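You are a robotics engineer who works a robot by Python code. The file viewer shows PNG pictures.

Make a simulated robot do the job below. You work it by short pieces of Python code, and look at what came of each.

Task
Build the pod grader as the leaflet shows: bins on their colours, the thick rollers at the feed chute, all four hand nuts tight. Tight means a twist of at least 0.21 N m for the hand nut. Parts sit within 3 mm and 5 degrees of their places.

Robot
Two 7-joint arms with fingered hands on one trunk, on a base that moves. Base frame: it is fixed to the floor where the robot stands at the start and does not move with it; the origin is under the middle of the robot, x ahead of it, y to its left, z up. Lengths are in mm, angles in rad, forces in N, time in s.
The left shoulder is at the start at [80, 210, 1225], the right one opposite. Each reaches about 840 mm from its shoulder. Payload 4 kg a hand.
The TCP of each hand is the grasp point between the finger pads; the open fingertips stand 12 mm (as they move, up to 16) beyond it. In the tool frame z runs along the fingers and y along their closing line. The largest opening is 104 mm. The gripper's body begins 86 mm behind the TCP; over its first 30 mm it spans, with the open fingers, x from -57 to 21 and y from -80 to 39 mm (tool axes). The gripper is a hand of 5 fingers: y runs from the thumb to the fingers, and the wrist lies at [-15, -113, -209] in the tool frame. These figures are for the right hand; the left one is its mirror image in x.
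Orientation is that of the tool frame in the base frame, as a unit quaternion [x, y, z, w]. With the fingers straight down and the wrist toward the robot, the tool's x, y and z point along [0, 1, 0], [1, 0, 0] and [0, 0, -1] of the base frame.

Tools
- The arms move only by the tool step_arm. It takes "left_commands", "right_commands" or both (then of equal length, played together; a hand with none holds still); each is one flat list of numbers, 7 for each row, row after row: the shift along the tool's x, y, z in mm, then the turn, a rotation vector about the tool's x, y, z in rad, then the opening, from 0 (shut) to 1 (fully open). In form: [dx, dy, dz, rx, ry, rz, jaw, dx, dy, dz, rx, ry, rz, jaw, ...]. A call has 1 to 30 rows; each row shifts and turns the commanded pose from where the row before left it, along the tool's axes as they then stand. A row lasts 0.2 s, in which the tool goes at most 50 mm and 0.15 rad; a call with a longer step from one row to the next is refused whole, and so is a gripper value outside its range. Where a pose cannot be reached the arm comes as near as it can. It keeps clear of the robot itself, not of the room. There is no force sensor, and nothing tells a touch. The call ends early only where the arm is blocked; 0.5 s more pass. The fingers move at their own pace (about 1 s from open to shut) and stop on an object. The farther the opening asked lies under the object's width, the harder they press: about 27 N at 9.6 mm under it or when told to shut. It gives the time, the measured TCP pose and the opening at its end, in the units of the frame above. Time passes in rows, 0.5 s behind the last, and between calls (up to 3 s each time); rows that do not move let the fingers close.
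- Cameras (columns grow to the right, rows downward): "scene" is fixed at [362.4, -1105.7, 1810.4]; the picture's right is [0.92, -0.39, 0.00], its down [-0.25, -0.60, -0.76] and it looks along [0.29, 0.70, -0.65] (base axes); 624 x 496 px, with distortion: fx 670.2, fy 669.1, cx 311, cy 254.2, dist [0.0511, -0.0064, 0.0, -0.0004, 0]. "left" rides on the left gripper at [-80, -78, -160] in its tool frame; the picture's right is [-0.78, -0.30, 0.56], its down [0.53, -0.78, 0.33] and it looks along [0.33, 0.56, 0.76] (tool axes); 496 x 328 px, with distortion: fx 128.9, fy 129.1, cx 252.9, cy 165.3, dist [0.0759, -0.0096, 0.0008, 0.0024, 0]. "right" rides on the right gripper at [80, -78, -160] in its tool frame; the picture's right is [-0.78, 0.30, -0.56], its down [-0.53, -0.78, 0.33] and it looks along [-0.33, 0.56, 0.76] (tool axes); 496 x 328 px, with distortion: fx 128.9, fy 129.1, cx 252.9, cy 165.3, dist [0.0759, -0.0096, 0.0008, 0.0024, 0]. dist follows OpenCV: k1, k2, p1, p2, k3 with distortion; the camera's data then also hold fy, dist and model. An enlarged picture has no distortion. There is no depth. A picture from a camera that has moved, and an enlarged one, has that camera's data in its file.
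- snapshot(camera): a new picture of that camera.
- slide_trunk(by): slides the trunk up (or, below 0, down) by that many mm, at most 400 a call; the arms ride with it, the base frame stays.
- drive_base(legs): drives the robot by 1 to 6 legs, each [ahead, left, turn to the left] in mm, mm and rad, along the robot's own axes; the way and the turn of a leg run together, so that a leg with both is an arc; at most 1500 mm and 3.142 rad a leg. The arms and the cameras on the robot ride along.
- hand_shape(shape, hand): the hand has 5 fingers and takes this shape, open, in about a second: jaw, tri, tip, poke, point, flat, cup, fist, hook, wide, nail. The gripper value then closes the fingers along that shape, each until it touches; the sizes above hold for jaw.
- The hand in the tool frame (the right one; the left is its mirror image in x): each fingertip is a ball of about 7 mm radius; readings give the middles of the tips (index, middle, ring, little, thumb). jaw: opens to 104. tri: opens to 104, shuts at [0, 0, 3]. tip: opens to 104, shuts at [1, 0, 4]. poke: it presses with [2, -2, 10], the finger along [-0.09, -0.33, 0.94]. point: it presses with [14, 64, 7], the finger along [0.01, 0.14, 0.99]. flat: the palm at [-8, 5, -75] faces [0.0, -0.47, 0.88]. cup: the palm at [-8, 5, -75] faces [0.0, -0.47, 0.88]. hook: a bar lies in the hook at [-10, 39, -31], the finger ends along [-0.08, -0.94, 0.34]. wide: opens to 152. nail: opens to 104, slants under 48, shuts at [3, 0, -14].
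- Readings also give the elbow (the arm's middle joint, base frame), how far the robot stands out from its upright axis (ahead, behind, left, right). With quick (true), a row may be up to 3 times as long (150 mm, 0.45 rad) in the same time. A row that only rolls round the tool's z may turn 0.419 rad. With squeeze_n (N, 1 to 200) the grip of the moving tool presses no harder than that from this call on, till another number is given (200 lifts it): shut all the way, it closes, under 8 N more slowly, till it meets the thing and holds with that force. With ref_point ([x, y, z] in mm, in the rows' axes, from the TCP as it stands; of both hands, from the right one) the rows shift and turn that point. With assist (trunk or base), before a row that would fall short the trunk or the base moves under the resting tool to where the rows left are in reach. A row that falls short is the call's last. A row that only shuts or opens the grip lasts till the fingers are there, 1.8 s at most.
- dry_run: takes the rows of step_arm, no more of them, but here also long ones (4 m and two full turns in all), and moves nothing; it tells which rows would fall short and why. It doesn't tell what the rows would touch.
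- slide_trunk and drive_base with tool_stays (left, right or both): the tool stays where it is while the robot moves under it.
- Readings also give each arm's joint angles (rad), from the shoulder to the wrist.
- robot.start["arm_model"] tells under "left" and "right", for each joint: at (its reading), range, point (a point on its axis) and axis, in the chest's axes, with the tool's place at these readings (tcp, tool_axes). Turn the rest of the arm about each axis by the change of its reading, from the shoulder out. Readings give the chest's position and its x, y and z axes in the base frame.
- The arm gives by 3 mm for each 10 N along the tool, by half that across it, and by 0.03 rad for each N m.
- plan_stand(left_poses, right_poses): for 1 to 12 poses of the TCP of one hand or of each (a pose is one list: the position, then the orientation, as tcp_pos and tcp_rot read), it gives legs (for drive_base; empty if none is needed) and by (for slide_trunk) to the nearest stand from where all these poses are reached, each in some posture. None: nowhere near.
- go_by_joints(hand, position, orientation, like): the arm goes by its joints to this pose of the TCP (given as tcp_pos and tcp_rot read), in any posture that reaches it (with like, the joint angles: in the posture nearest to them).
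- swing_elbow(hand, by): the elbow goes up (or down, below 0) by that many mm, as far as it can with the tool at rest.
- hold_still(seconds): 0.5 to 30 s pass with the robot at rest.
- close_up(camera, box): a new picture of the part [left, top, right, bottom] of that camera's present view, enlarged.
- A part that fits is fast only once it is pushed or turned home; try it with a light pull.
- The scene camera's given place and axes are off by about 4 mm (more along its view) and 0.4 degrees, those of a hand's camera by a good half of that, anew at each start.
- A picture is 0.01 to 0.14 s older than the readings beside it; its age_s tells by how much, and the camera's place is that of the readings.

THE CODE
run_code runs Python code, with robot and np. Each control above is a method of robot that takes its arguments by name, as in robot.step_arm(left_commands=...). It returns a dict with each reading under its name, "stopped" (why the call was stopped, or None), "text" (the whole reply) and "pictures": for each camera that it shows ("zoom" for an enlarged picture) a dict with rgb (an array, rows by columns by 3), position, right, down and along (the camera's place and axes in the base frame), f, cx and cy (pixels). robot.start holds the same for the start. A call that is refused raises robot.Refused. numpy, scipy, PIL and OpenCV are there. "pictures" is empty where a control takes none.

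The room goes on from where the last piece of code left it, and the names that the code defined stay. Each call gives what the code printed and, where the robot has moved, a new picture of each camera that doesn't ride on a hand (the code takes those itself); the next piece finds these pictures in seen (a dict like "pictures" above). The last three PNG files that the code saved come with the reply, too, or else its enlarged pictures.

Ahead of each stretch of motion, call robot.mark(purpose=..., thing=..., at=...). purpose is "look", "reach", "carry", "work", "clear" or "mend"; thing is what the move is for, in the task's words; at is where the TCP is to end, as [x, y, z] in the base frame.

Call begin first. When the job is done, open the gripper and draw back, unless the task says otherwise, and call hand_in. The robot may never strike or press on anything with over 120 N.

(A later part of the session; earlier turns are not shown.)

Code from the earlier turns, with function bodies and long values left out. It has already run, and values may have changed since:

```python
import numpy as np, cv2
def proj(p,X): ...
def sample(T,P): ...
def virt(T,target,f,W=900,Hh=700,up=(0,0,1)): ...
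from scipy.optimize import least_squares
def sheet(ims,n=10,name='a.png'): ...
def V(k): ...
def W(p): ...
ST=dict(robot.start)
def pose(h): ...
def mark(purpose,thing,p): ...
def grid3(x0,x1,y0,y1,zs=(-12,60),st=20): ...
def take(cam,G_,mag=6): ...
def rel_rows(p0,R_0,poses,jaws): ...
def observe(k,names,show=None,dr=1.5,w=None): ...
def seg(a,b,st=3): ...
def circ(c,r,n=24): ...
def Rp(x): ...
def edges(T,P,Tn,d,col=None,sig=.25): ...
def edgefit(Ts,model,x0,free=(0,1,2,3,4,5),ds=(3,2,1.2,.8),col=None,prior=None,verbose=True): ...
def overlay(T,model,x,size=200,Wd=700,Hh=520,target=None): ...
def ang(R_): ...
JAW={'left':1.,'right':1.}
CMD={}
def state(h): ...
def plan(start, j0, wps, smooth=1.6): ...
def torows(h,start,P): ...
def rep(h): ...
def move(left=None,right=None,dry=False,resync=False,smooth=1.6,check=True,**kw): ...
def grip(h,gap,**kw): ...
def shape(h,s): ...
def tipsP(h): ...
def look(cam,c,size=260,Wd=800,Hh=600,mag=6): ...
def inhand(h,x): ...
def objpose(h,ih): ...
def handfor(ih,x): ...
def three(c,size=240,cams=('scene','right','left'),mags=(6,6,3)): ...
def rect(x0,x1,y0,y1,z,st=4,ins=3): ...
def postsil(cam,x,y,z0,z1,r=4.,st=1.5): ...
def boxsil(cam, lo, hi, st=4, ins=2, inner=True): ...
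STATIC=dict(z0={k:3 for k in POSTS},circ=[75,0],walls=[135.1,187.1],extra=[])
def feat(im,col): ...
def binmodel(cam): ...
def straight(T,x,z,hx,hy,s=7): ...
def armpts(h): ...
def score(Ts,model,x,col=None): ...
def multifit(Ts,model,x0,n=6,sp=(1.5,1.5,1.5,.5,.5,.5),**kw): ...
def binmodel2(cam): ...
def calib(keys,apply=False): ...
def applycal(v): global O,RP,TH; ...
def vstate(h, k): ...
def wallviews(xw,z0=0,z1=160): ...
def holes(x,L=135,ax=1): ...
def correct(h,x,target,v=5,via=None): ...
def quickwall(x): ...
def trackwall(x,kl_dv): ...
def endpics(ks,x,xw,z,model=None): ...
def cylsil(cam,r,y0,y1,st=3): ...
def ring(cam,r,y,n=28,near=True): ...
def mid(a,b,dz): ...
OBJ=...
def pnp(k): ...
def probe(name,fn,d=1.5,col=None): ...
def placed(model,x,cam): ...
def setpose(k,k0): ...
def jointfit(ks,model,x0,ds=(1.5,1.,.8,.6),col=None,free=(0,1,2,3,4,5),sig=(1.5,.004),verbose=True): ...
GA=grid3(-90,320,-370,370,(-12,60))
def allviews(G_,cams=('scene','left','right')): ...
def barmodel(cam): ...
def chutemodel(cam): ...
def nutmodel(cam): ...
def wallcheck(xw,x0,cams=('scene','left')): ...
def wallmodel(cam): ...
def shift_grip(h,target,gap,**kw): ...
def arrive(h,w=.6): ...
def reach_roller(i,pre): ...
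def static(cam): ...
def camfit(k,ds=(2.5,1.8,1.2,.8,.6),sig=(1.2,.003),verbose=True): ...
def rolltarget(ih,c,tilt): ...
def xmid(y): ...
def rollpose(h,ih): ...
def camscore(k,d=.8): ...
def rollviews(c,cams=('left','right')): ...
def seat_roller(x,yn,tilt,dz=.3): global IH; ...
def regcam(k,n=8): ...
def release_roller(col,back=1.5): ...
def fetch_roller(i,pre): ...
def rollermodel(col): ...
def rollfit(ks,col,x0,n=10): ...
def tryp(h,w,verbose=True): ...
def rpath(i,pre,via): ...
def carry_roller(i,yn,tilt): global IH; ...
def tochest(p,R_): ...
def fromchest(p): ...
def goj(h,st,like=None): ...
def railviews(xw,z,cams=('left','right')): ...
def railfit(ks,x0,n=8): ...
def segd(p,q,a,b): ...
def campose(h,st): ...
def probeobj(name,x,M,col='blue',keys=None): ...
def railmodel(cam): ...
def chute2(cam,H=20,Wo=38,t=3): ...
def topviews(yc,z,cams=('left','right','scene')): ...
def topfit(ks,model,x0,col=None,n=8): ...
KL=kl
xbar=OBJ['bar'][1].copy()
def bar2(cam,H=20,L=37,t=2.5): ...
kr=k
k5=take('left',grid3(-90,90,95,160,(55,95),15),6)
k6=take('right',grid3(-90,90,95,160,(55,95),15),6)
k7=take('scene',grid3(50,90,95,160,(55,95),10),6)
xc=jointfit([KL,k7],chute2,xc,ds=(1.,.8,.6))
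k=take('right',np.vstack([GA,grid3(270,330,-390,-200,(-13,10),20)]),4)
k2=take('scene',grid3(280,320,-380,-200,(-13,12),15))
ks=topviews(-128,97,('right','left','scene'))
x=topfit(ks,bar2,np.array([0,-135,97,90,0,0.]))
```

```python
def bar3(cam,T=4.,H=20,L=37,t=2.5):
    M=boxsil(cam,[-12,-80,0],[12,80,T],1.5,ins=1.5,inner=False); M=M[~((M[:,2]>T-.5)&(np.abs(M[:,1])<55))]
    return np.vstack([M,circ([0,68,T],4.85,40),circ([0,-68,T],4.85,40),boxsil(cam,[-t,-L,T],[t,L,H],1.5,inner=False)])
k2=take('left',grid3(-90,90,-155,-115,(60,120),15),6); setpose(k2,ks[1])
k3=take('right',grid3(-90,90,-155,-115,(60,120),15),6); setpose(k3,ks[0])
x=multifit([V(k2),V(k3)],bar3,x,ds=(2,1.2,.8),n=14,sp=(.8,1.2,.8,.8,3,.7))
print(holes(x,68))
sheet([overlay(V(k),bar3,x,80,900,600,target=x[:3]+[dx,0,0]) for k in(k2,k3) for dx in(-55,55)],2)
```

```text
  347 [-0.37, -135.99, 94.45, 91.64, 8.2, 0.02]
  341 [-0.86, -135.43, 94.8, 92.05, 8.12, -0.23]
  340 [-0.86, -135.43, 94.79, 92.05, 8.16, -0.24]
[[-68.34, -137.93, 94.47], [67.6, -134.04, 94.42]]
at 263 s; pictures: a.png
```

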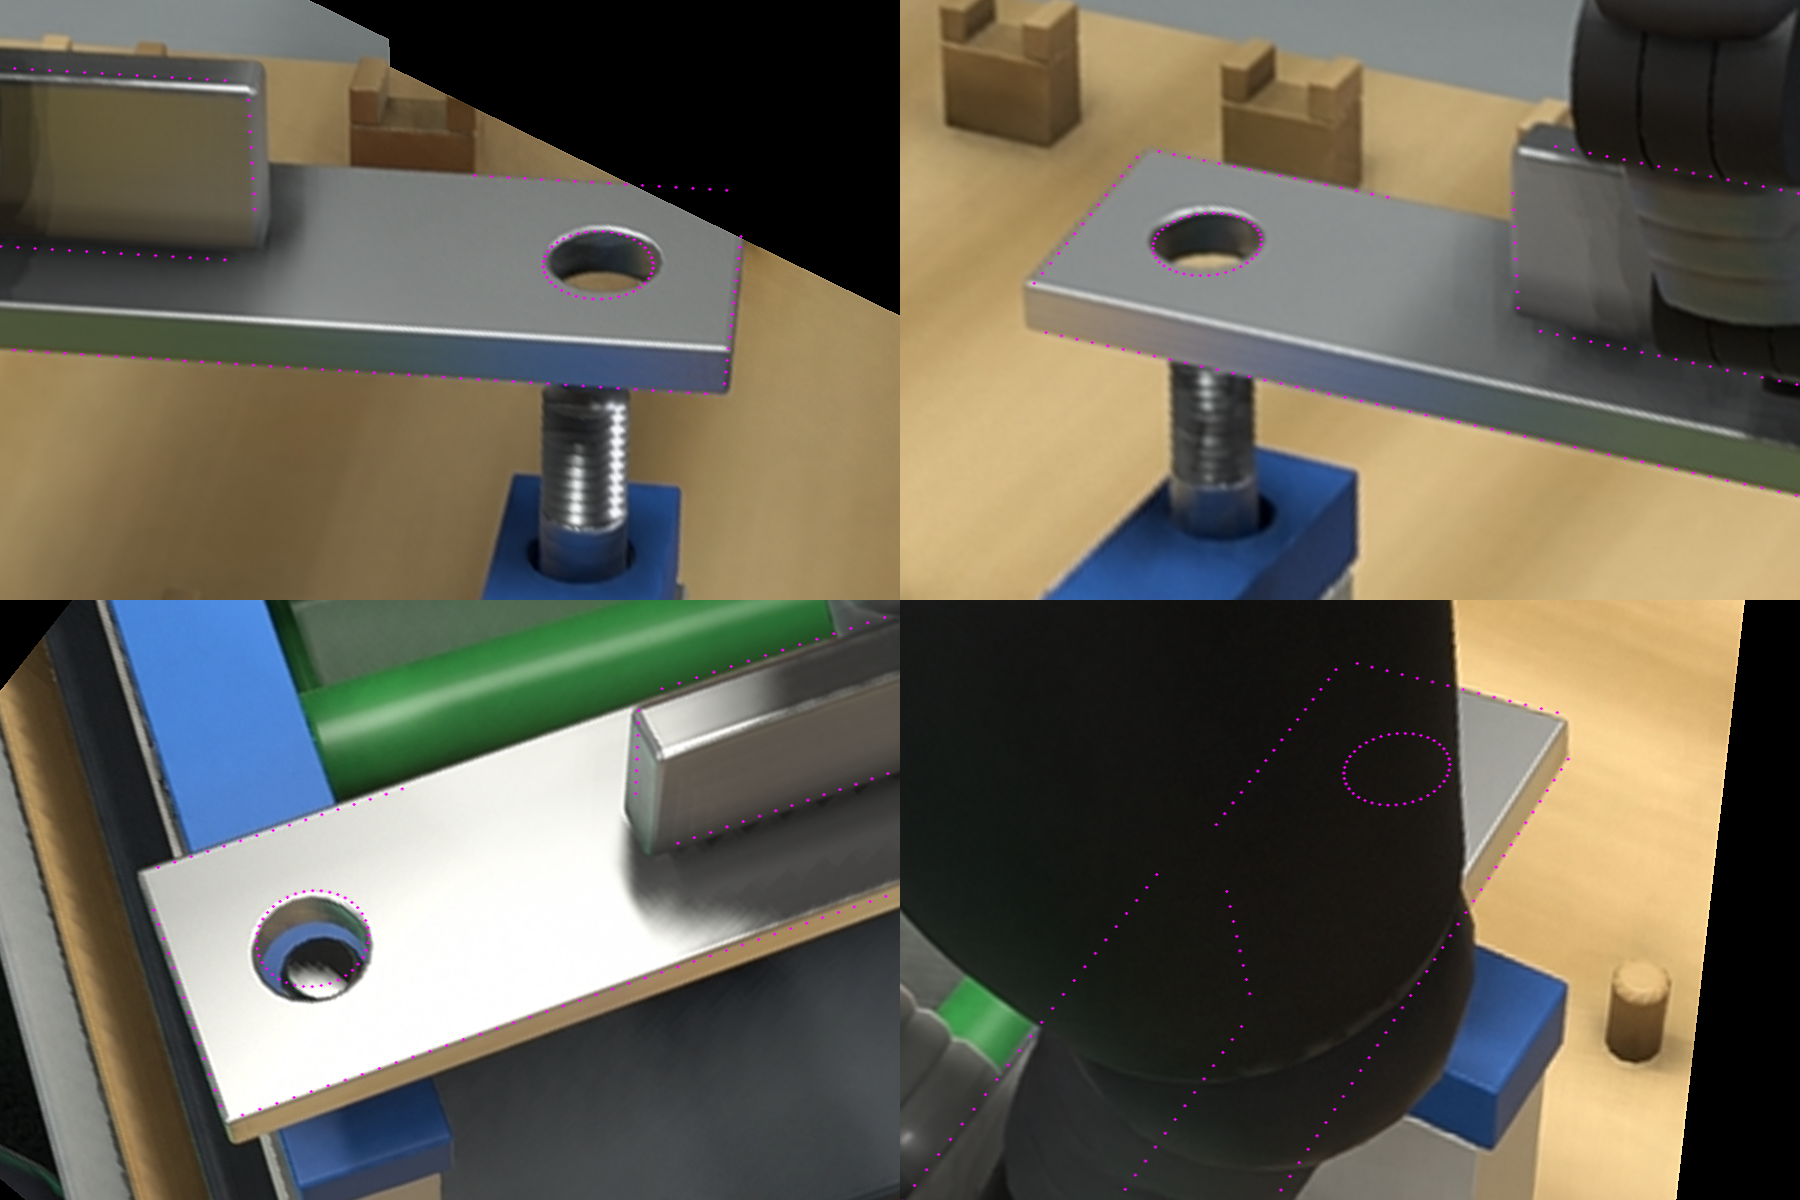

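```python
def vw(k,x,size,Wd,Hh,target):
    T=V(k); c=W(target); return virt(T,c,Wd*np.linalg.norm(c-T[0]['position'])/size,Wd,Hh)
vs=[vw(k,x,80,900,600,x[:3]+[dx,0,0]) for k in(k2,k3) for dx in(-55,55)]
obs=[(0,(0,68,1),(603,260)),(0,(12,80,1),(729,347)),(0,(12,80,0),(728,391)),
 (1,(0,-68,1),(306,239)),(1,(12,-80,1),(125,284)),(1,(12,-80,0),(127,326)),(1,(-12,-80,1),(248,149)),
 (2,(0,68,1),(312,347)),(2,(12,80,1),(138,271)),(2,(-12,80,1),(229,520)),(2,(-12,80,0),(235,543)),
 (3,(-12,-80,1),(667,119)),(3,(-12,-80,0),(668,157))]
def pnp(vs,obs,x0):
    def f(p):
        return np.concatenate([proj(vs[i],W((np.array(m)*[p[7]/12,1 if abs(m[1])<70 else p[8]/80,p[6]])@Rp(p[:6]).T+p[:3])[None])[0]-u for i,m,u in obs])
    s=least_squares(f,np.r_[x0,4,12,80]); print(np.round(s.x,2).tolist(),np.round(s.fun,1).tolist()); return s.x
p=pnp(vs,obs,x); print(holes(p[:6],68))
```

```text
[-0.72, -135.76, 94.27, 92.34, 3.3, -0.32, 4.62, 12.67, 79.72] [-0.1, -1.2, -1.8, 0.1, -2.6, 0.2, 0.6, 0.2, -0.3, -1.2, 0.5, 1.6, 0.1, 1.0, -0.7, 0.7, 0.3, -0.1, -2.0, 2.0, -1.7, -0.6, 0.8, -0.0, -0.6, -1.9]
[[-68.66, -138.55, 93.89], [67.22, -132.96, 94.65]]
at 263 s; pictures: none, as the robot has not moved
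```

```python
def bar4(cam,T=4.6,Wd=12.6,H=21,L=37.7,t=2.7):
    M=boxsil(cam,[-Wd,-79.8,0],[Wd,79.8,T],1.5,ins=1.5,inner=False); M=M[~((M[:,2]>T-.5)&(np.abs(M[:,1])<55))]
    return np.vstack([M,circ([0,68,T],4.95,40),circ([0,-68,T],4.95,40),boxsil(cam,[-t,-L,T],[t,L,H],1.5,inner=False)])
x=p[:6].copy()
st_=lambda cam: np.vstack([static(cam),placed(bar4,x,cam)])
sheet([overlay(V(k),st_,np.zeros(6),90,900,600,target=[dx,-135,75]) for k in(k2,k3) for dx in(-60,60)],2)
```

```text
at 263 s; pictures: a.png
```

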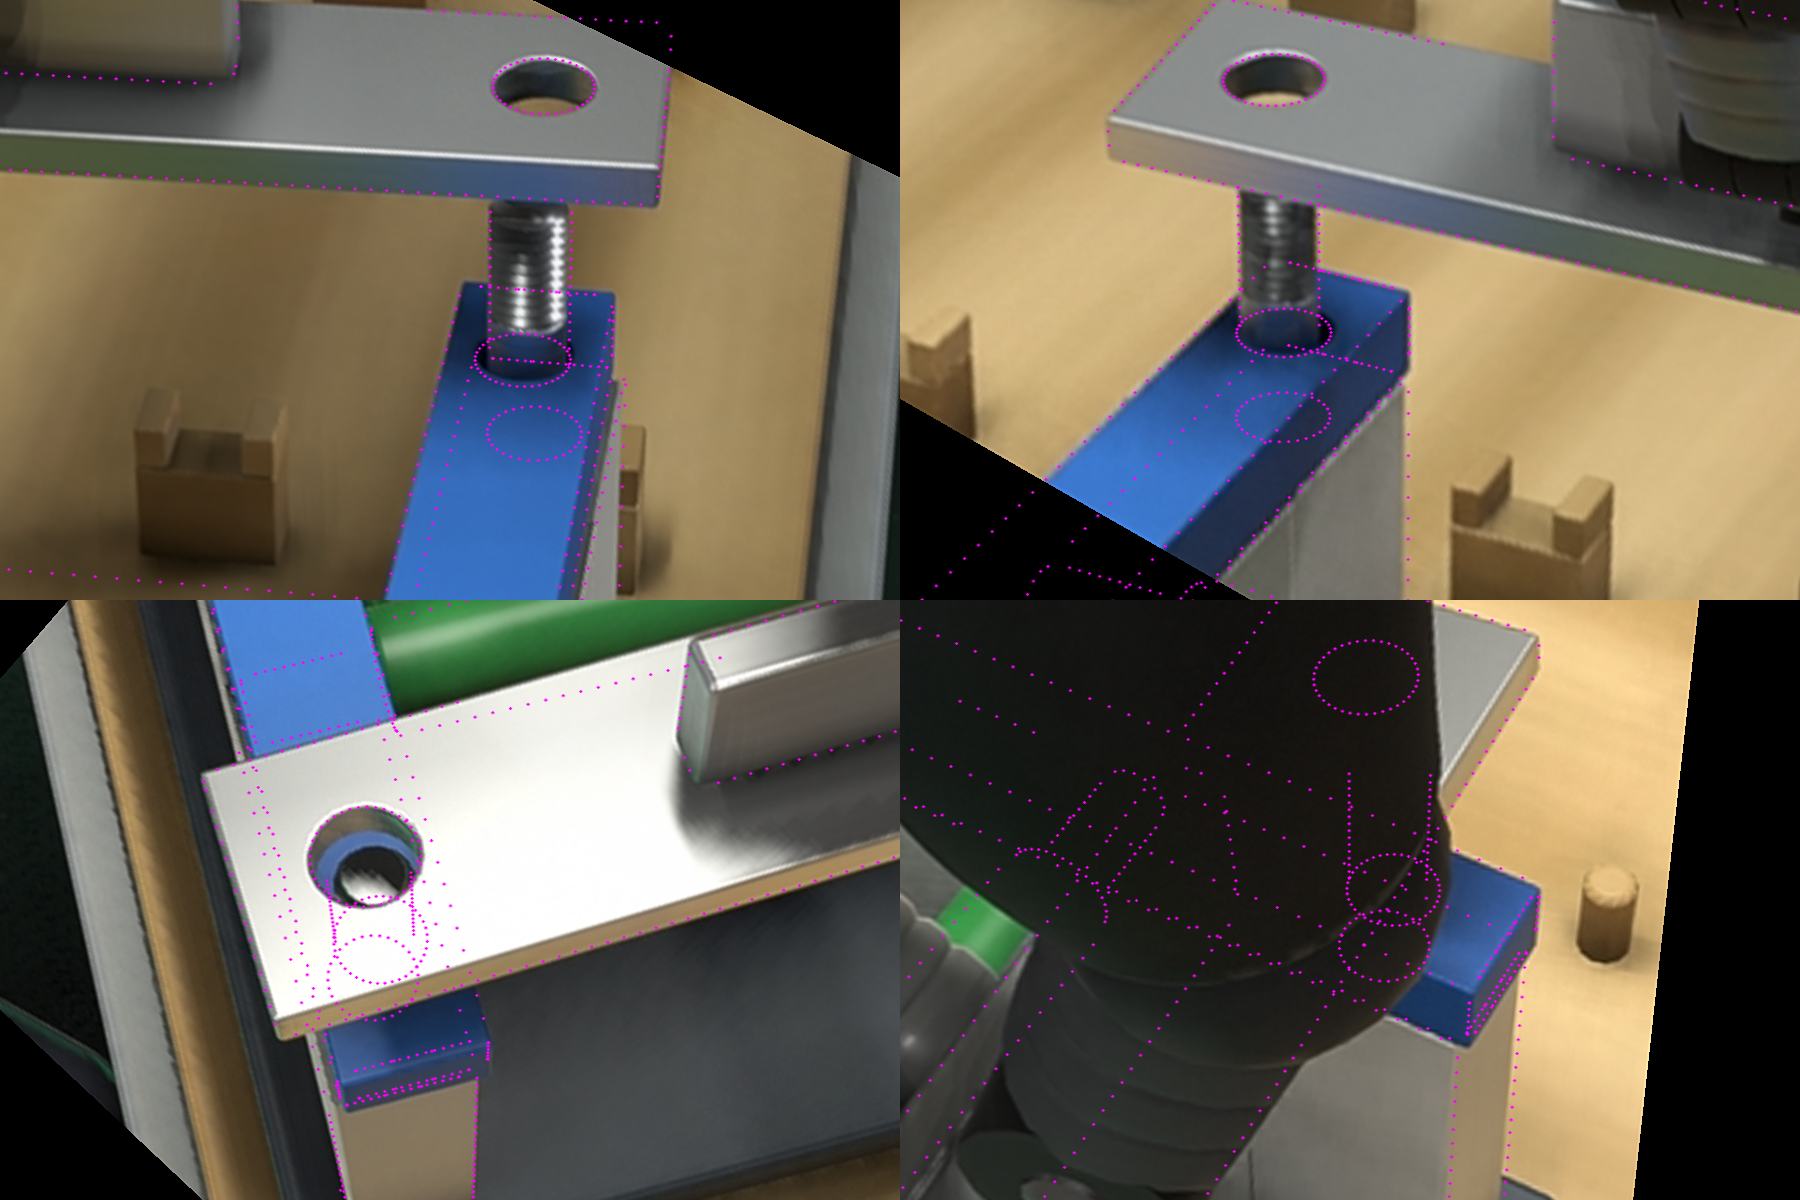

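```python
IH=correct('right',x,[0,-135.6,91.5,90.2,0.3,0],v=3)
def barviews():
    G_=grid3(-90,90,-160,-110,(55,120),15)
    kr=take('right',np.vstack([G_,GA]),4); regcam(kr); a=take('right',G_,6); setpose(a,kr)
    b=take('left',G_,6); setpose(b,ks[1]); return b,a
k2,k3=barviews()
x=edgefit([V(k2),V(k3)],bar4,[0,-135.6,91.5,90.2,0.3,0],ds=(2,1.2,.8)); print(holes(x,68))
vs=[vw(k,x,80,900,600,np.array([dx,-135,85.])) for k in(k2,k3) for dx in(-58,58)]
sheet([overlay(V(k),bar4,x,80,900,600,target=[dx,-135,85]) for k in(k2,k3) for dx in(-58,58)],2)
```

```text
t 264.4 3 rows
right at [-0.23, -135.14, 111.04, 87.76, 3.13, 0.64] gap 0.1 elbow [-212.3 -461.4  332.4] q [1.108, 1.148, -1.73, 1.721, 1.723, -1.075, -1.038]
   err [-0.49, -0.41, 0.0, 0.08, 0.02, -0.03]
R220 scores [1073, 1063, 1026, 1017, 966, 730, 730, 649] tcp shift [1.9, 3.76, 0.15, -0.14, -0.26, 0.97]
fit [-0.05, -135.47, 92.24, 89.85, 1.65, 0.3] ['282/362', '140/362']
[[-68.05, -135.28, 92.6], [67.95, -135.65, 91.89]]
at 264 s; pictures: scene, a.png
```

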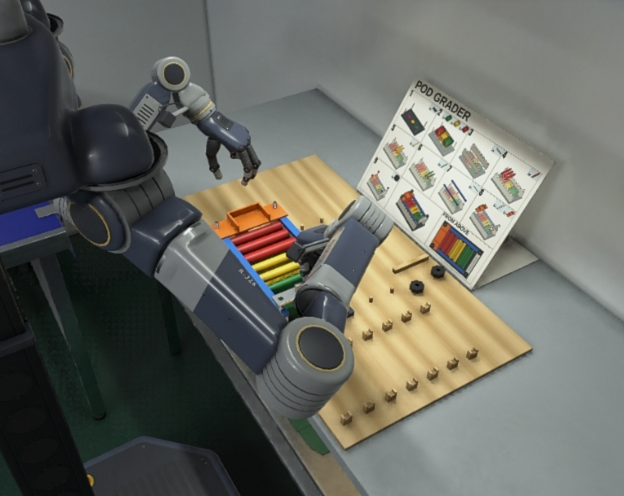

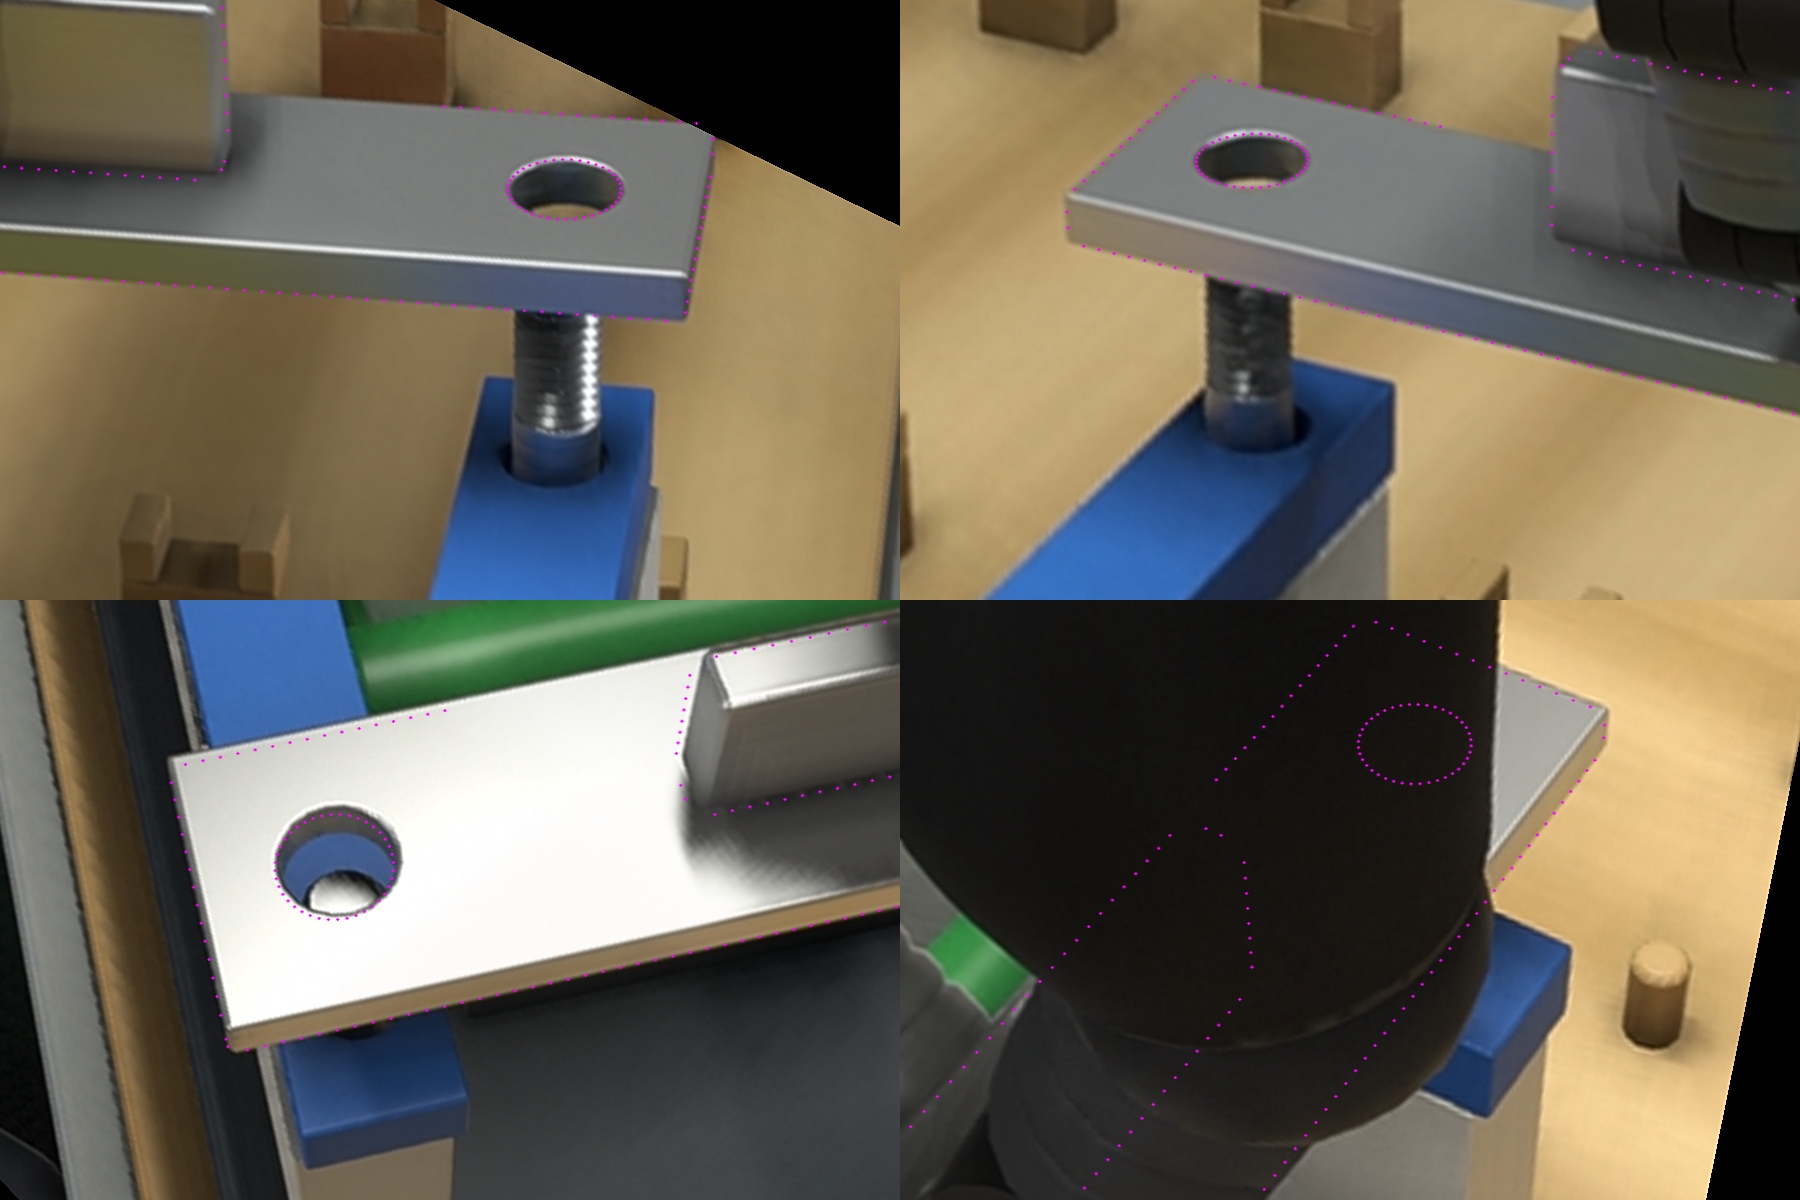

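```python
obs=[(0,(0,68,1),(565,188)),(0,(12,80,1),(686,273)),(0,(12,80,0),(685,321)),
 (1,(0,-68,1),(352,159)),(1,(12,-80,1),(165,195)),(1,(12,-80,0),(167,241)),(1,(-12,-80,1),(302,75)),
 (2,(0,68,1),(339,260)),(2,(12,80,1),(169,158)),(2,(-12,80,1),(227,427)),(2,(-12,80,0),(230,452)),
 (3,(-12,-80,1),(708,108)),(3,(-12,-80,0),(707,140))]
p=pnp(vs,obs,x); print(holes(p[:6],68))
for i,P,u in[(2,(-68,-135,88.6),(343,307)),(2,(-75.5,-148,68.8),(302,537)),(2,(-59.7,-148,68.8),(468,501)),(3,(75.8,-148.7,68.8),(672,345)),(3,(60,-148.7,68.8),(593,455)),(0,(-75.5,-148,68.8),(654,391)),(0,(-59.7,-148,68.8),(486,378)),(1,(60,-148.7,68.8),(493,385))]:
    print(i,P,np.round(proj(vs[i],W(np.array(P))[None])[0]-u,1))
```

```text
[0.05, -135.33, 92.74, 89.79, 1.93, 0.37, 4.4, 12.8, 79.83] [-2.4, -1.9, -3.4, 2.4, -3.3, -2.2, -1.9, -1.0, -2.1, 1.1, -1.6, -1.4, -2.5, -4.8, -4.7, 1.4, -1.6, 2.9, -2.9, 1.6, -1.1, -1.9, -0.9, 2.1, -2.1, 5.6]
[[-67.95, -135.07, 93.18], [68.05, -135.6, 92.31]]
2 (-68, -135, 88.6) [-4.7  0.3]
2 (-75.5, -148, 68.8) [-3.   1.7]
2 (-59.7, -148, 68.8) [-2.7 -0.5]
3 (75.8, -148.7, 68.8) [-2.1  2.1]
3 (60, -148.7, 68.8) [-4.6  4.6]
0 (-75.5, -148, 68.8) [ 2.7 -1.1]
0 (-59.7, -148, 68.8) [ 1.9 -1.2]
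1 (60, -148.7, 68.8) [ 2.5 -2.1]
at 264 s; pictures: none, as the robot has not moved
```

```python
c=CMD['right'].copy()
mark('carry','grey bar',[c[0],c[1],c[2]-22.5])
move(right=[(c[0]+.1,c[1]+.2,c[2]-8,c[3]+.1,c[4]+.8,c[5]-.2,None,3,.03),(c[0]+.1,c[1]+.2,c[2]-22.5,c[3]+.1,c[4]+1.2,c[5]-.3,None,5,.03)],smooth=.8)
STATIC['z0'].update(pNR=75,pFR=75)
k2,k3=barviews()
x=edgefit([V(k2),V(k3)],bar4,[0,-135.,70,90.,0.3,0],ds=(2,1.2,.8)); print(holes(x,68))
sheet([overlay(V(k),bar4,x,80,900,600,target=[dx,-135,78]) for k in(k2,k3) for dx in(-58,58)],2)
```

```text
t 266.1 7 rows
right at [0.92, -134.2, 90.34, 87.77, 4.04, 0.36] gap 0.1 elbow [-220.3 -456.9  321.8] q [1.122, 1.101, -1.77, 1.684, 1.71, -1.042, -1.1]
   err [0.56, 0.33, 1.8, -0.02, -0.27, -0.01]
R223 scores [1005, 1000, 978, 951, 910, 909, 757] tcp shift [0.61, 2.62, 0.07, 0.03, 0.28, -0.07]
fit [-0.05, -135.68, 69.75, 90.2, 0.4, -0.37] ['272/362', '180/362']
[[-68.05, -135.92, 69.31], [67.95, -135.45, 70.2]]
at 266 s; pictures: scene, a.png
```

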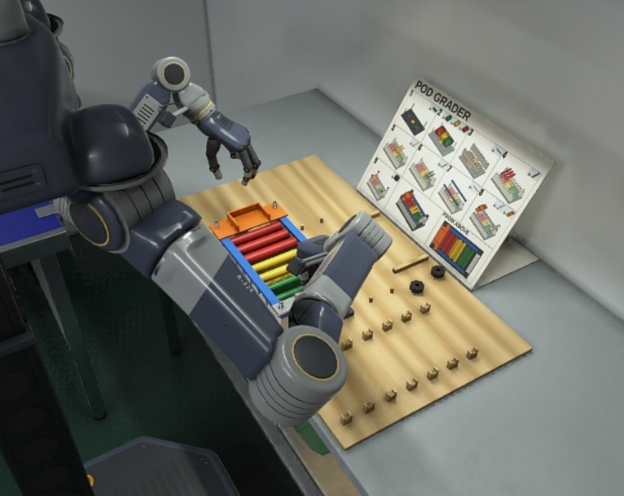

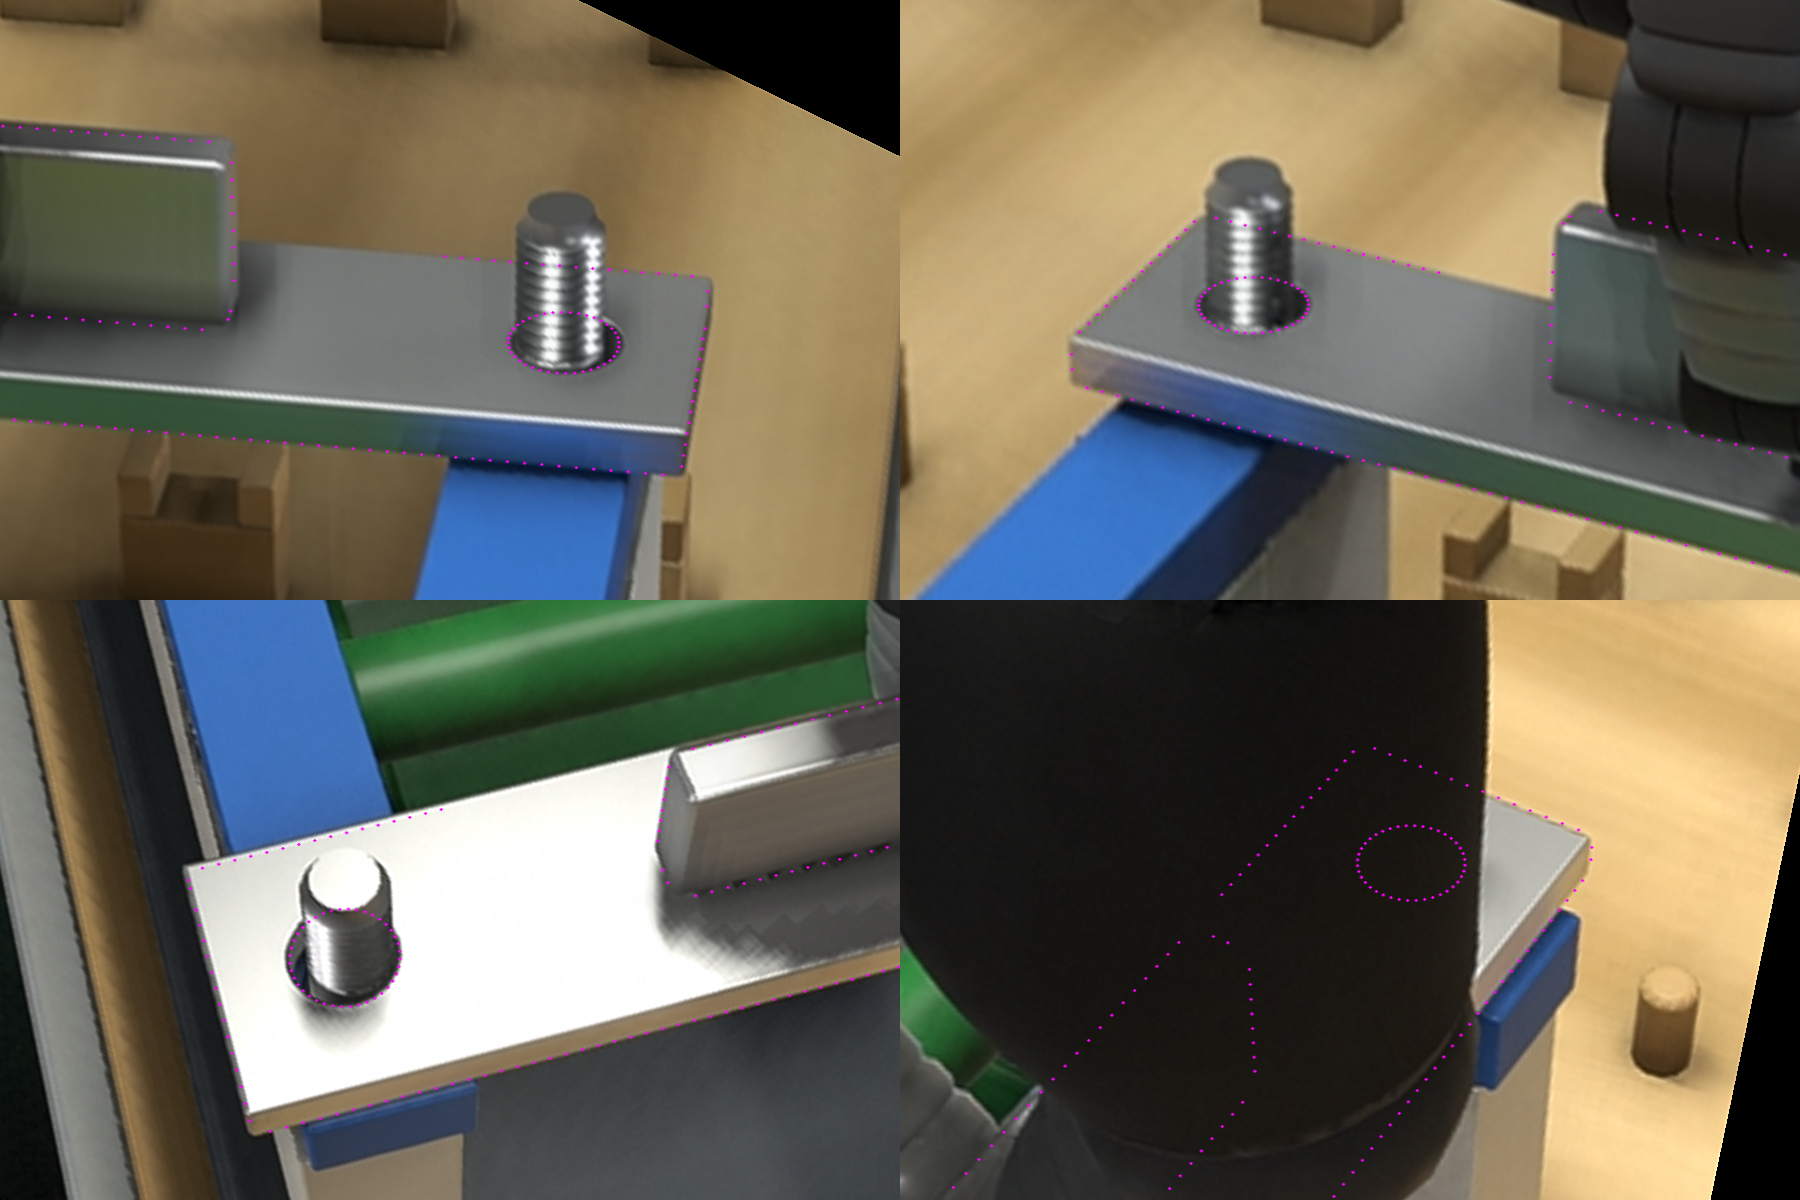

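```python
print(ST['text'][:2500])
def rng_(h,P,z,psi0,sgn):
    S=CMD[h].copy(); pts=[np.r_[S[0],S[1],130,S[3],0,0,JAW[h]],np.r_[(S[0]+P[0])/2,(S[1]+P[1])/2,130,(S[3]+psi0)/2,0,0,JAW[h]],np.r_[P[0],P[1],z,psi0,0,0,JAW[h]]]
    pts+=[np.r_[P[0],P[1],z,psi0+sgn*10*i,0,0,JAW[h]] for i in range(1,24)]
    d=robot.dry_run(**{h+'_commands':torows(h,S,np.array(pts))}); t=d['text'].split('\n')[0]
    import re
    m=re.search(r'row (\d+)',t); return (psi0+sgn*10*(int(m.group(1))-4) if m else 'all'),t[t.find('('):][:110]
for h,Ps,p0 in(('right',[(-68,-135),(68,-135)],40),('left',[(-68,135),(68,135)],-30)):
    for P in Ps:
        for sg in(1,-1): print(h,P,sg,rng_(h,P,95,p0,sg))
```

```text
time: 266.1
left_tcp_pos: [667.2, 43.7, 1008.5]
left_tcp_rot: [0.894, 0.448, 0.001, 0.002]
left_finger_gap: 43.8
left_shape: tri
left_fingertips: [[-8.4, 28.9, 3.5], [10.2, 29.3, 4.6], [25.2, -7.1, -55.4], [35.7, -8.1, -62.2], [-0.4, -29.7, 3.0]]
left_joint angles: [0.52, 0.183, -0.236, 2.011, 0.62, -1.785, -0.808]
left_elbow: [366.7, 34.5, 1025.7]
right_tcp_pos: [710.7, -290.2, 963.8]
right_tcp_rot: [-0.053, 0.998, 0.035, -0.005]
right_finger_gap: 0.1
right_shape: tri
right_fingertips: [[9.6, 6.1, 5.0], [-8.8, 6.2, 3.7], [-24.2, -4.7, -66.1], [-37.1, -6.0, -71.7], [0.6, -9.6, 2.7]]
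right_joint angles: [1.122, 1.101, -1.77, 1.684, 1.71, -1.042, -1.1]
right_elbow: [538.4, -641.4, 1195.3]
right joints allow a turn about the tool's z of: [2.443, -2.618]
trunk travel left (down, up): [-700.0, 140.0]
robot x, y, heading: [293.2, -213.6, 0.145]
stands out: [467.0, 270.0, 340.0, 536.0]
chest position: [297.1, -211.7, 1323.8]
chest axes: [[0.9891, 0.1474, -0.0021], [-0.1474, 0.9891, 0.0004], [0.0022, -0.0001, 1.0]]
right (-68, -135) 1 ('all', 'h')
right (-68, -135) -1 (-150, '(row 23: joint 1, 6 at its end (1 is at the shoulder); short by 3.0 mm and 0.209 rad; another posture of the a')
right (68, -135) 1 (220, '(row 22: joint 7 at its end (1 is at the shoulder); short by 1.0 mm and 0.157 rad; another posture of the arm ')
right (68, -135) -1 ('all', 'h')
left (-68, 135) 1 (150, '(row 22: joint 1, 6 at its end (1 is at the shoulder); short by 2.0 mm and 0.209 rad; another posture of the a')
left (-68, 135) -1 ('all', 'h')
left (68, 135) 1 (190, '(row 26: joint 7 at its end (1 is at the shoulder); short by 0.0 mm and 0.157 rad; another posture of the arm ')
left (68, 135) -1 (-220, '(row 23: joint 7 at its end (1 is at the shoulder); short by 1.0 mm and 0.157 rad; another posture of the arm ')
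at 266 s; pictures: scene
```

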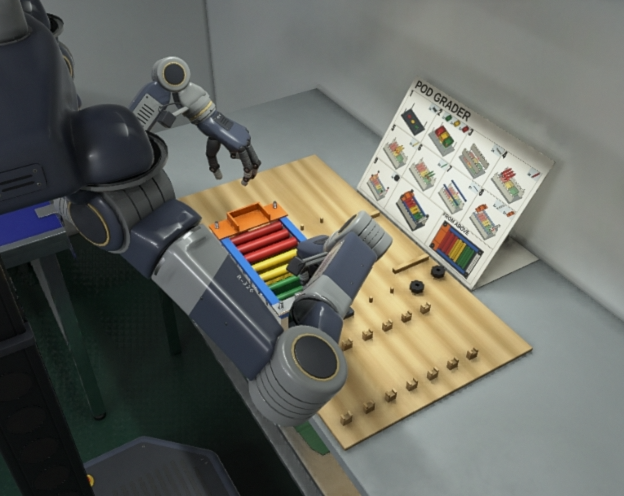

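```python
c=CMD['right'].copy()
mark('clear','grey bar',[c[0],c[1],135])
grip('right',20)
mark('reach','hand nut',[8.6,185.6,1])
move(right=[(c[0],c[1],112,c[3],2,0,20,20),(c[0],c[1]-15,135,c[3],0,0,40,20)],left=[(7,190,110,0,0,0,42,30,.13),(8.2,184.5,35,0,0,0,42,25)])
OBJ['bar']=[bar4,np.array([0,-135.5,69.2,90,0,0.])]
G_=np.vstack([GA,grid3(-80,80,-160,160,(59,100),20)])
KR=take('right',G_,4); regcam(KR); PARK=('right',KR)
k=take('left',np.vstack([G_,grid3(-80,30,160,210,(-13,5),15)]),4); regcam(k); print(vstate('left',k)); print(ST['left_fingertips'])
k6=take('left',grid3(-80,30,160,210,(-13,5),15),6); setpose(k6,k)
k7=take('scene',grid3(-85,85,95,205,(0,60,90),15)); k8=take('right',grid3(-85,85,95,160,(60,100),15)); setpose(k8,KR)
sheet([overlay(V(k6),nutmodel,OBJ['n1'][1],70,900,700),overlay(V(k7),chute2,xc,200,900,700),overlay(V(k8),chute2,xc,200,900,700),overlay(V(KR),bar4,OBJ['bar'][1],200,900,700)],2)
```

```text
right at [0.92, -134.2, 90.74, 87.77, 4.04, 0.36] gap 18.9 elbow [-220.3 -456.9  321.8] q [1.122, 1.103, -1.77, 1.686, 1.71, -1.042, -1.1]
   err [0.56, 0.33, 2.2, -0.02, -0.27, -0.01]
   tips [[8.5, 16.7, 4.4], [-8.0, 17.5, 3.2], [-24.6, -6.0, -56.9], [-37.0, -8.3, -63.4], [0.3, -17.7, 2.5]]
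t 270.3 11 rows
left at [7.53, 186.2, 33.64, -0.27, 0.32, -0.02] gap 42.8 elbow [-396.   189.5  159.7] q [0.405, -0.208, -0.393, 1.974, -0.051, -1.131, -0.047]
   err [-0.67, 1.7, -1.36, -0.27, 0.32, -0.02]
right at [0.69, -149.63, 136.24, 87.66, 0.12, 0.11] gap 37.9 elbow [-209.9 -469.1  351.3] q [1.11, 1.229, -1.689, 1.768, 1.737, -1.119, -0.977]
   err [0.33, -0.09, 1.24, -0.13, 0.12, 0.11]
R226 scores [1128, 1109, 1107] tcp shift [2.29, 1.16, -0.64, 0.06, 0.25, 0.16]
L227 scores [731, 729, 729, 692, 684, 683, 658, 466] tcp shift [1.27, 0.92, -1.25, 0.18, -0.16, 0.1]
[  8.8 187.1  32.4  -0.1   0.2   0.1]
[[-8.8, 28.0, 3.4], [8.2, 27.8, 4.3], [25.2, -7.1, -55.4], [35.7, -8.1, -62.2], [0.1, -28.9, 3.4]]
at 270 s; pictures: scene, a.png
```

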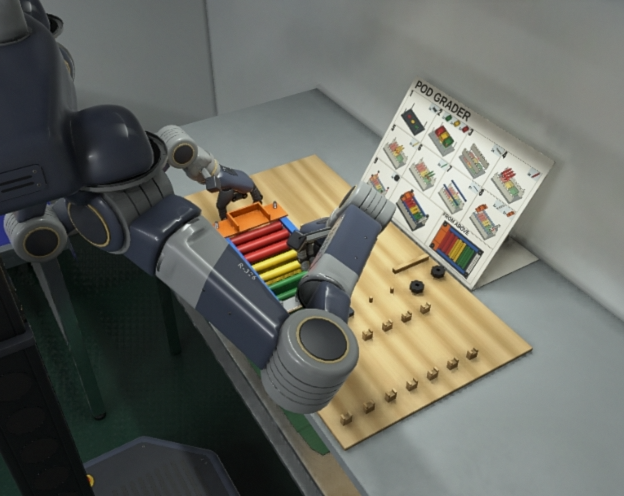

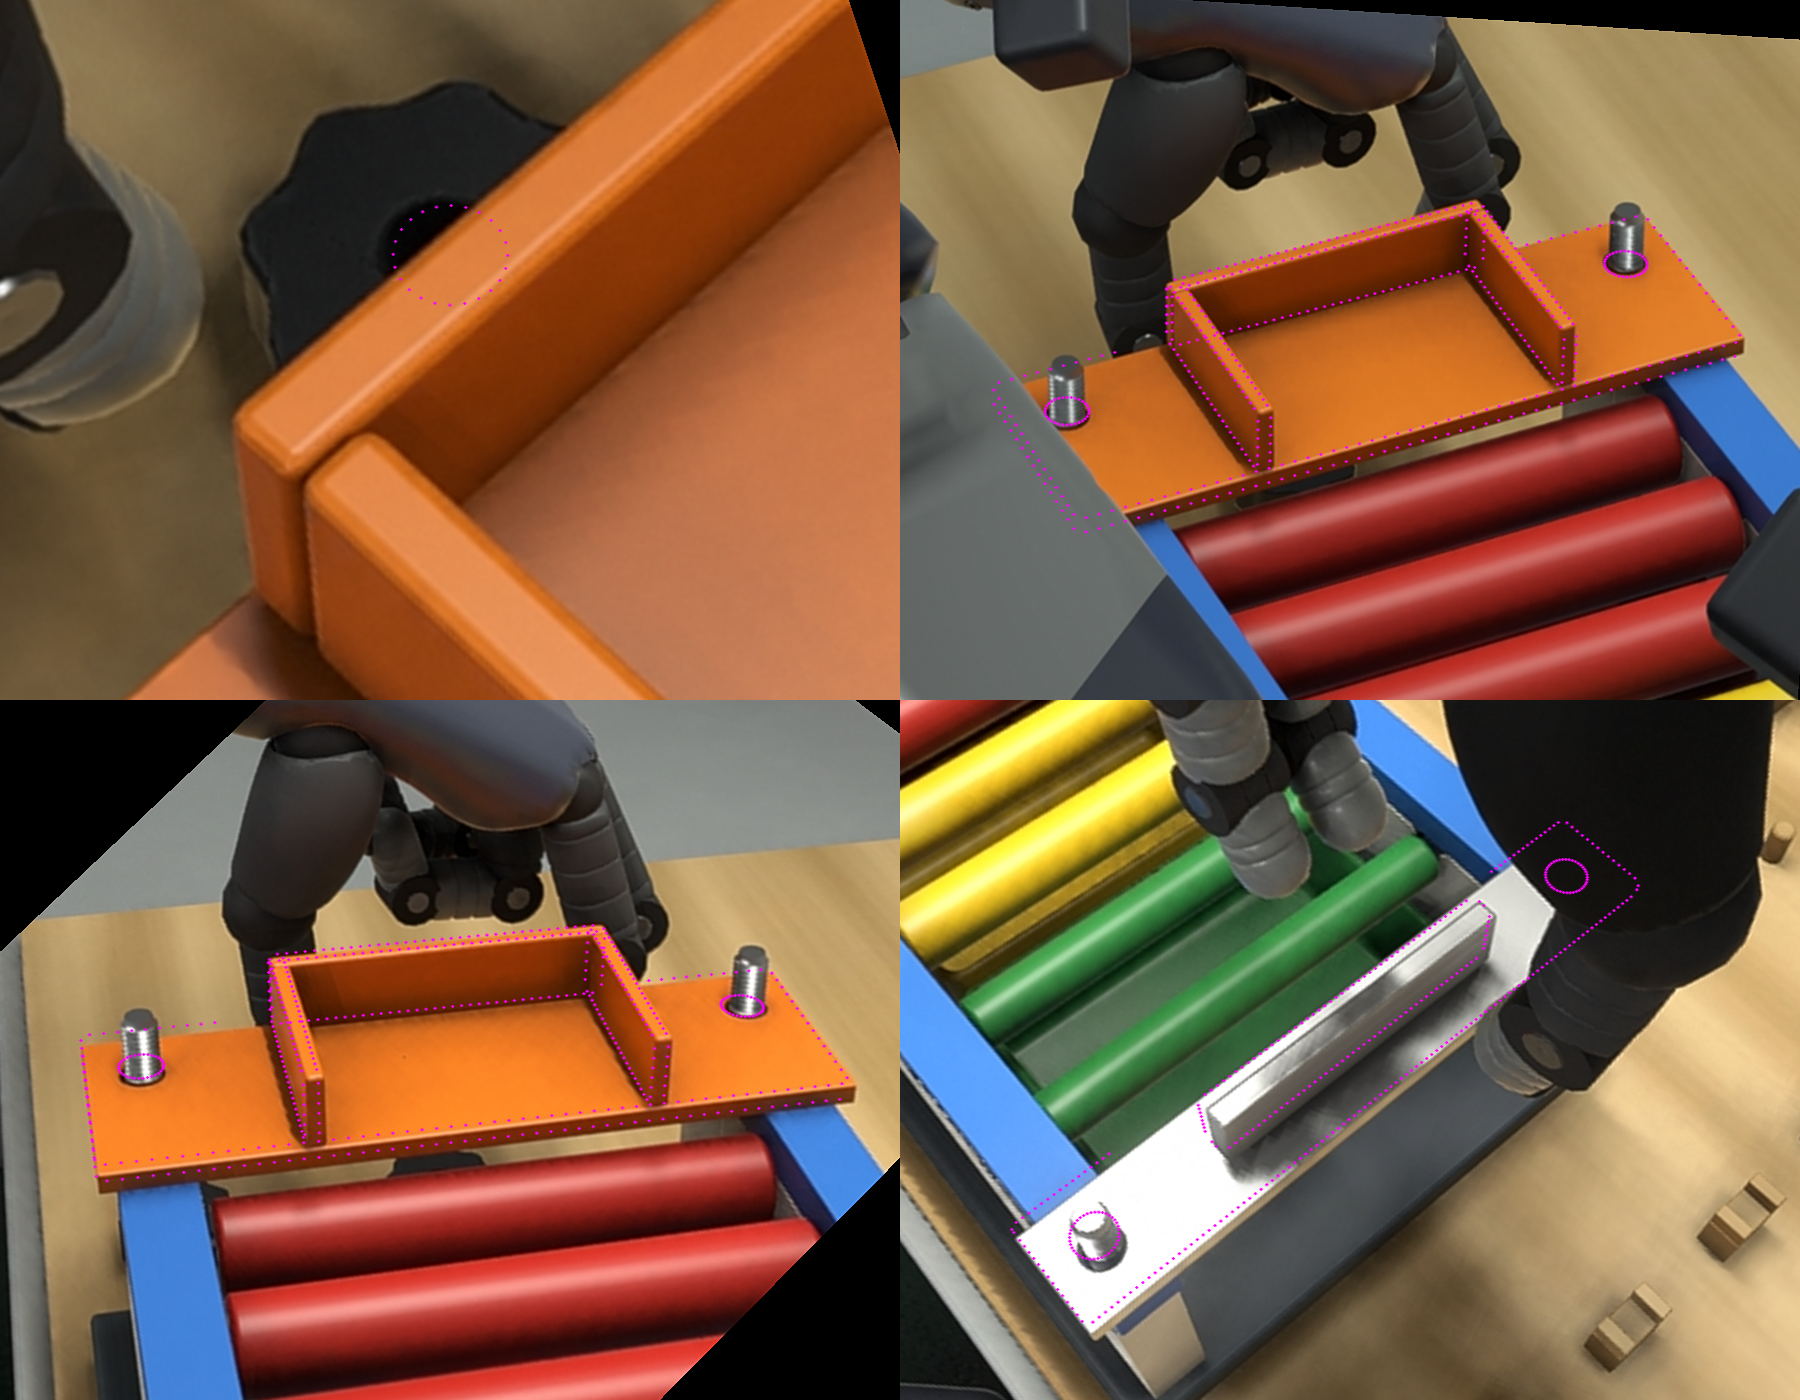

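```python
xc=multifit([V(k7)],chute2,np.array([0,135,69.2,90,0,0.]),ds=(2,1.2,.8),n=6,sp=(.6,.6,.5,.3,.3,.3),free=(0,1,3))
OBJ['chute']=[chute2,xc.copy()]
print({n:np.round(v[1],1).tolist() for n,v in OBJ.items()})
sheet([overlay(V(k7),chute2,xc,200,900,700),overlay(V(KR),static,np.zeros(6),380,900,700,target=[0,-30,60])],2)
```

```text
274 [0.6, 136.36, 69.2, 89.91, 0.0, 0.0]
  256 [0.68, 135.06, 69.2, 90.07, 0.0, 0.0]
  256 [0.67, 135.06, 69.2, 90.08, 0.0, 0.0]
{'n1': [8.6, 185.6, -13.3, 0.0, 0.0, 0.0], 'n2': [-61.1, 187.0, -13.3, 0.0, 0.0, 0.0], 'n3': [233.4, -156.8, -13.3, 0.0, 0.0, 0.0], 'n4': [299.2, -143.0, -13.3, 0.0, 0.0, 0.0], 'wN': [-67.8, -0.3, 0.4, -0.3, -0.1, -0.0], 'wF': [67.4, 0.1, 0.2, -0.0, 0.3, 0.0], 'R0': [0.2, 97.6, 54.0, 89.5, 0.0, -0.1], 'R1': [0.4, 62.3, 55.1, 89.9, 0.0, -0.6], 'R2': [0.7, 33.9, 53.6, 90.3, 0.0, 0.1], 'R3': [0.1, 0.0, 54.2, 92.8, 0.0, 1.3], 'R4': [0.4, -30.8, 53.7, 91.0, 0.0, 0.5], 'R5': [0.5, -62.5, 53.6, 91.0, 0.0, 0.5], 'R6': [0.6, -98.9, 56.0, 90.2, 0.0, 0.0], 'railA': [-67.8, 0.2, 59.8, 0.2, 0.0, 0.0], 'railB': [67.9, -0.7, 59.8, 0.0, 0.0, 0.0], 'chute': [0.6, 136.4, 69.2, 89.9, 0.0, 0.0], 'bar': [0.0, -135.5, 69.2, 90.0, 0.0, 0.0]}
at 270 s; pictures: a.png
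```

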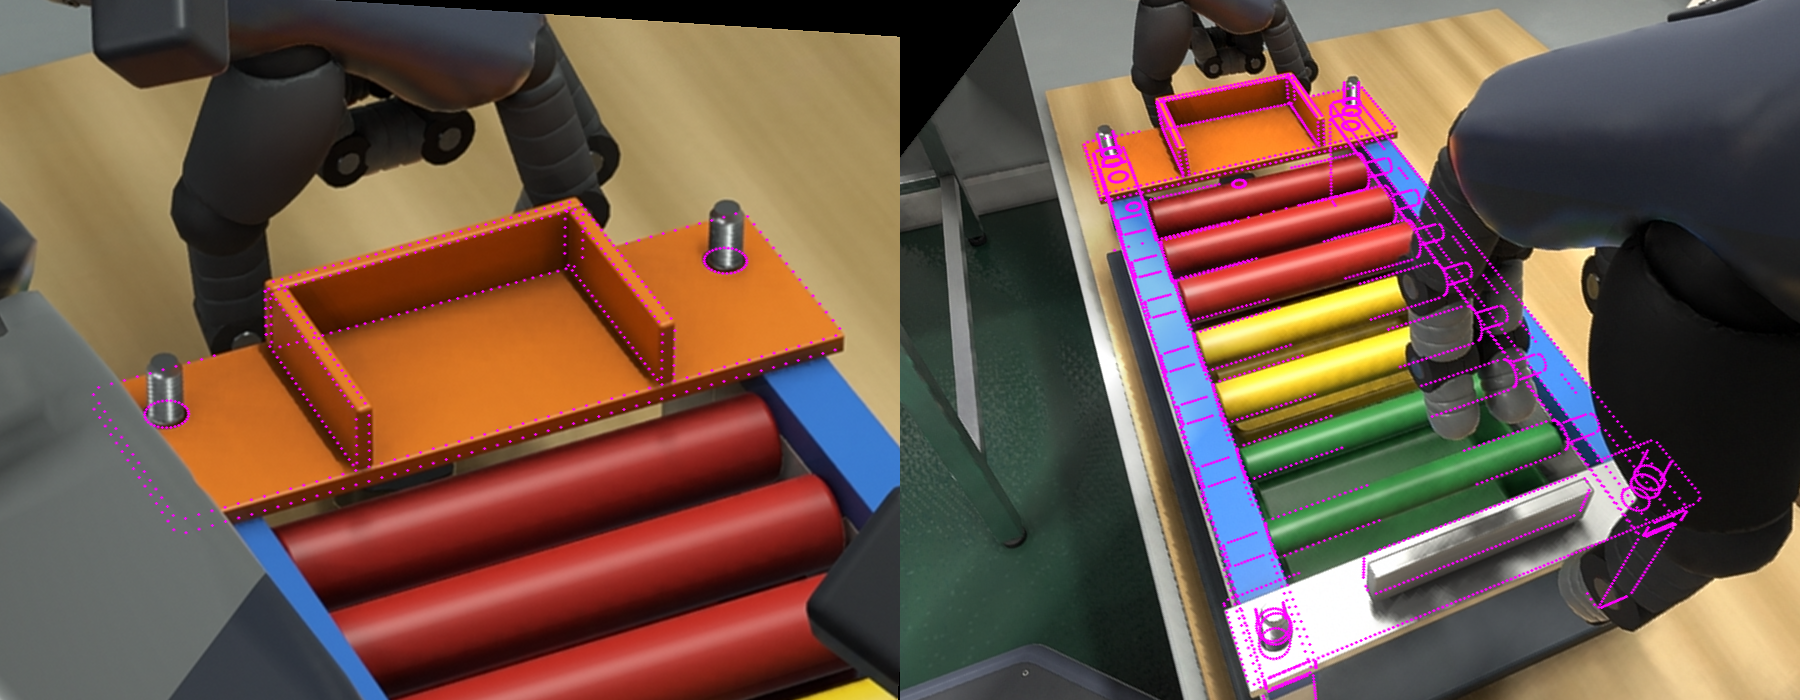

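```python
def ortho2(k,c,z,half=22,res=.06):
    g=np.arange(-half,half,res); Y,X=np.meshgrid(c[1]-g,c[0]-g); P=W(np.stack([X,Y,np.full_like(X,z)],-1).reshape(-1,3)).reshape(X.shape+(3,))
    return np.clip(sample(V(k),P),0,255).astype(np.uint8)
gam=lambda im,g=.55: (255*(im/255.)**g).astype(np.uint8)
kn=take('left',grid3(-80,-40,165,210,(-13,5),10),6); setpose(kn,k)
sheet([gam(ortho2(KL,(8.6,185.6),1.7)),gam(ortho2(kn,(-61.1,187),1.7)),gam(ortho2('R215',(233.4,-156.8),1.7)),gam(virt(V(kn),W([-61.1,187,-4]),2600,734,734)['rgb'])],2)
```

```text
at 270 s; pictures: a.png
```

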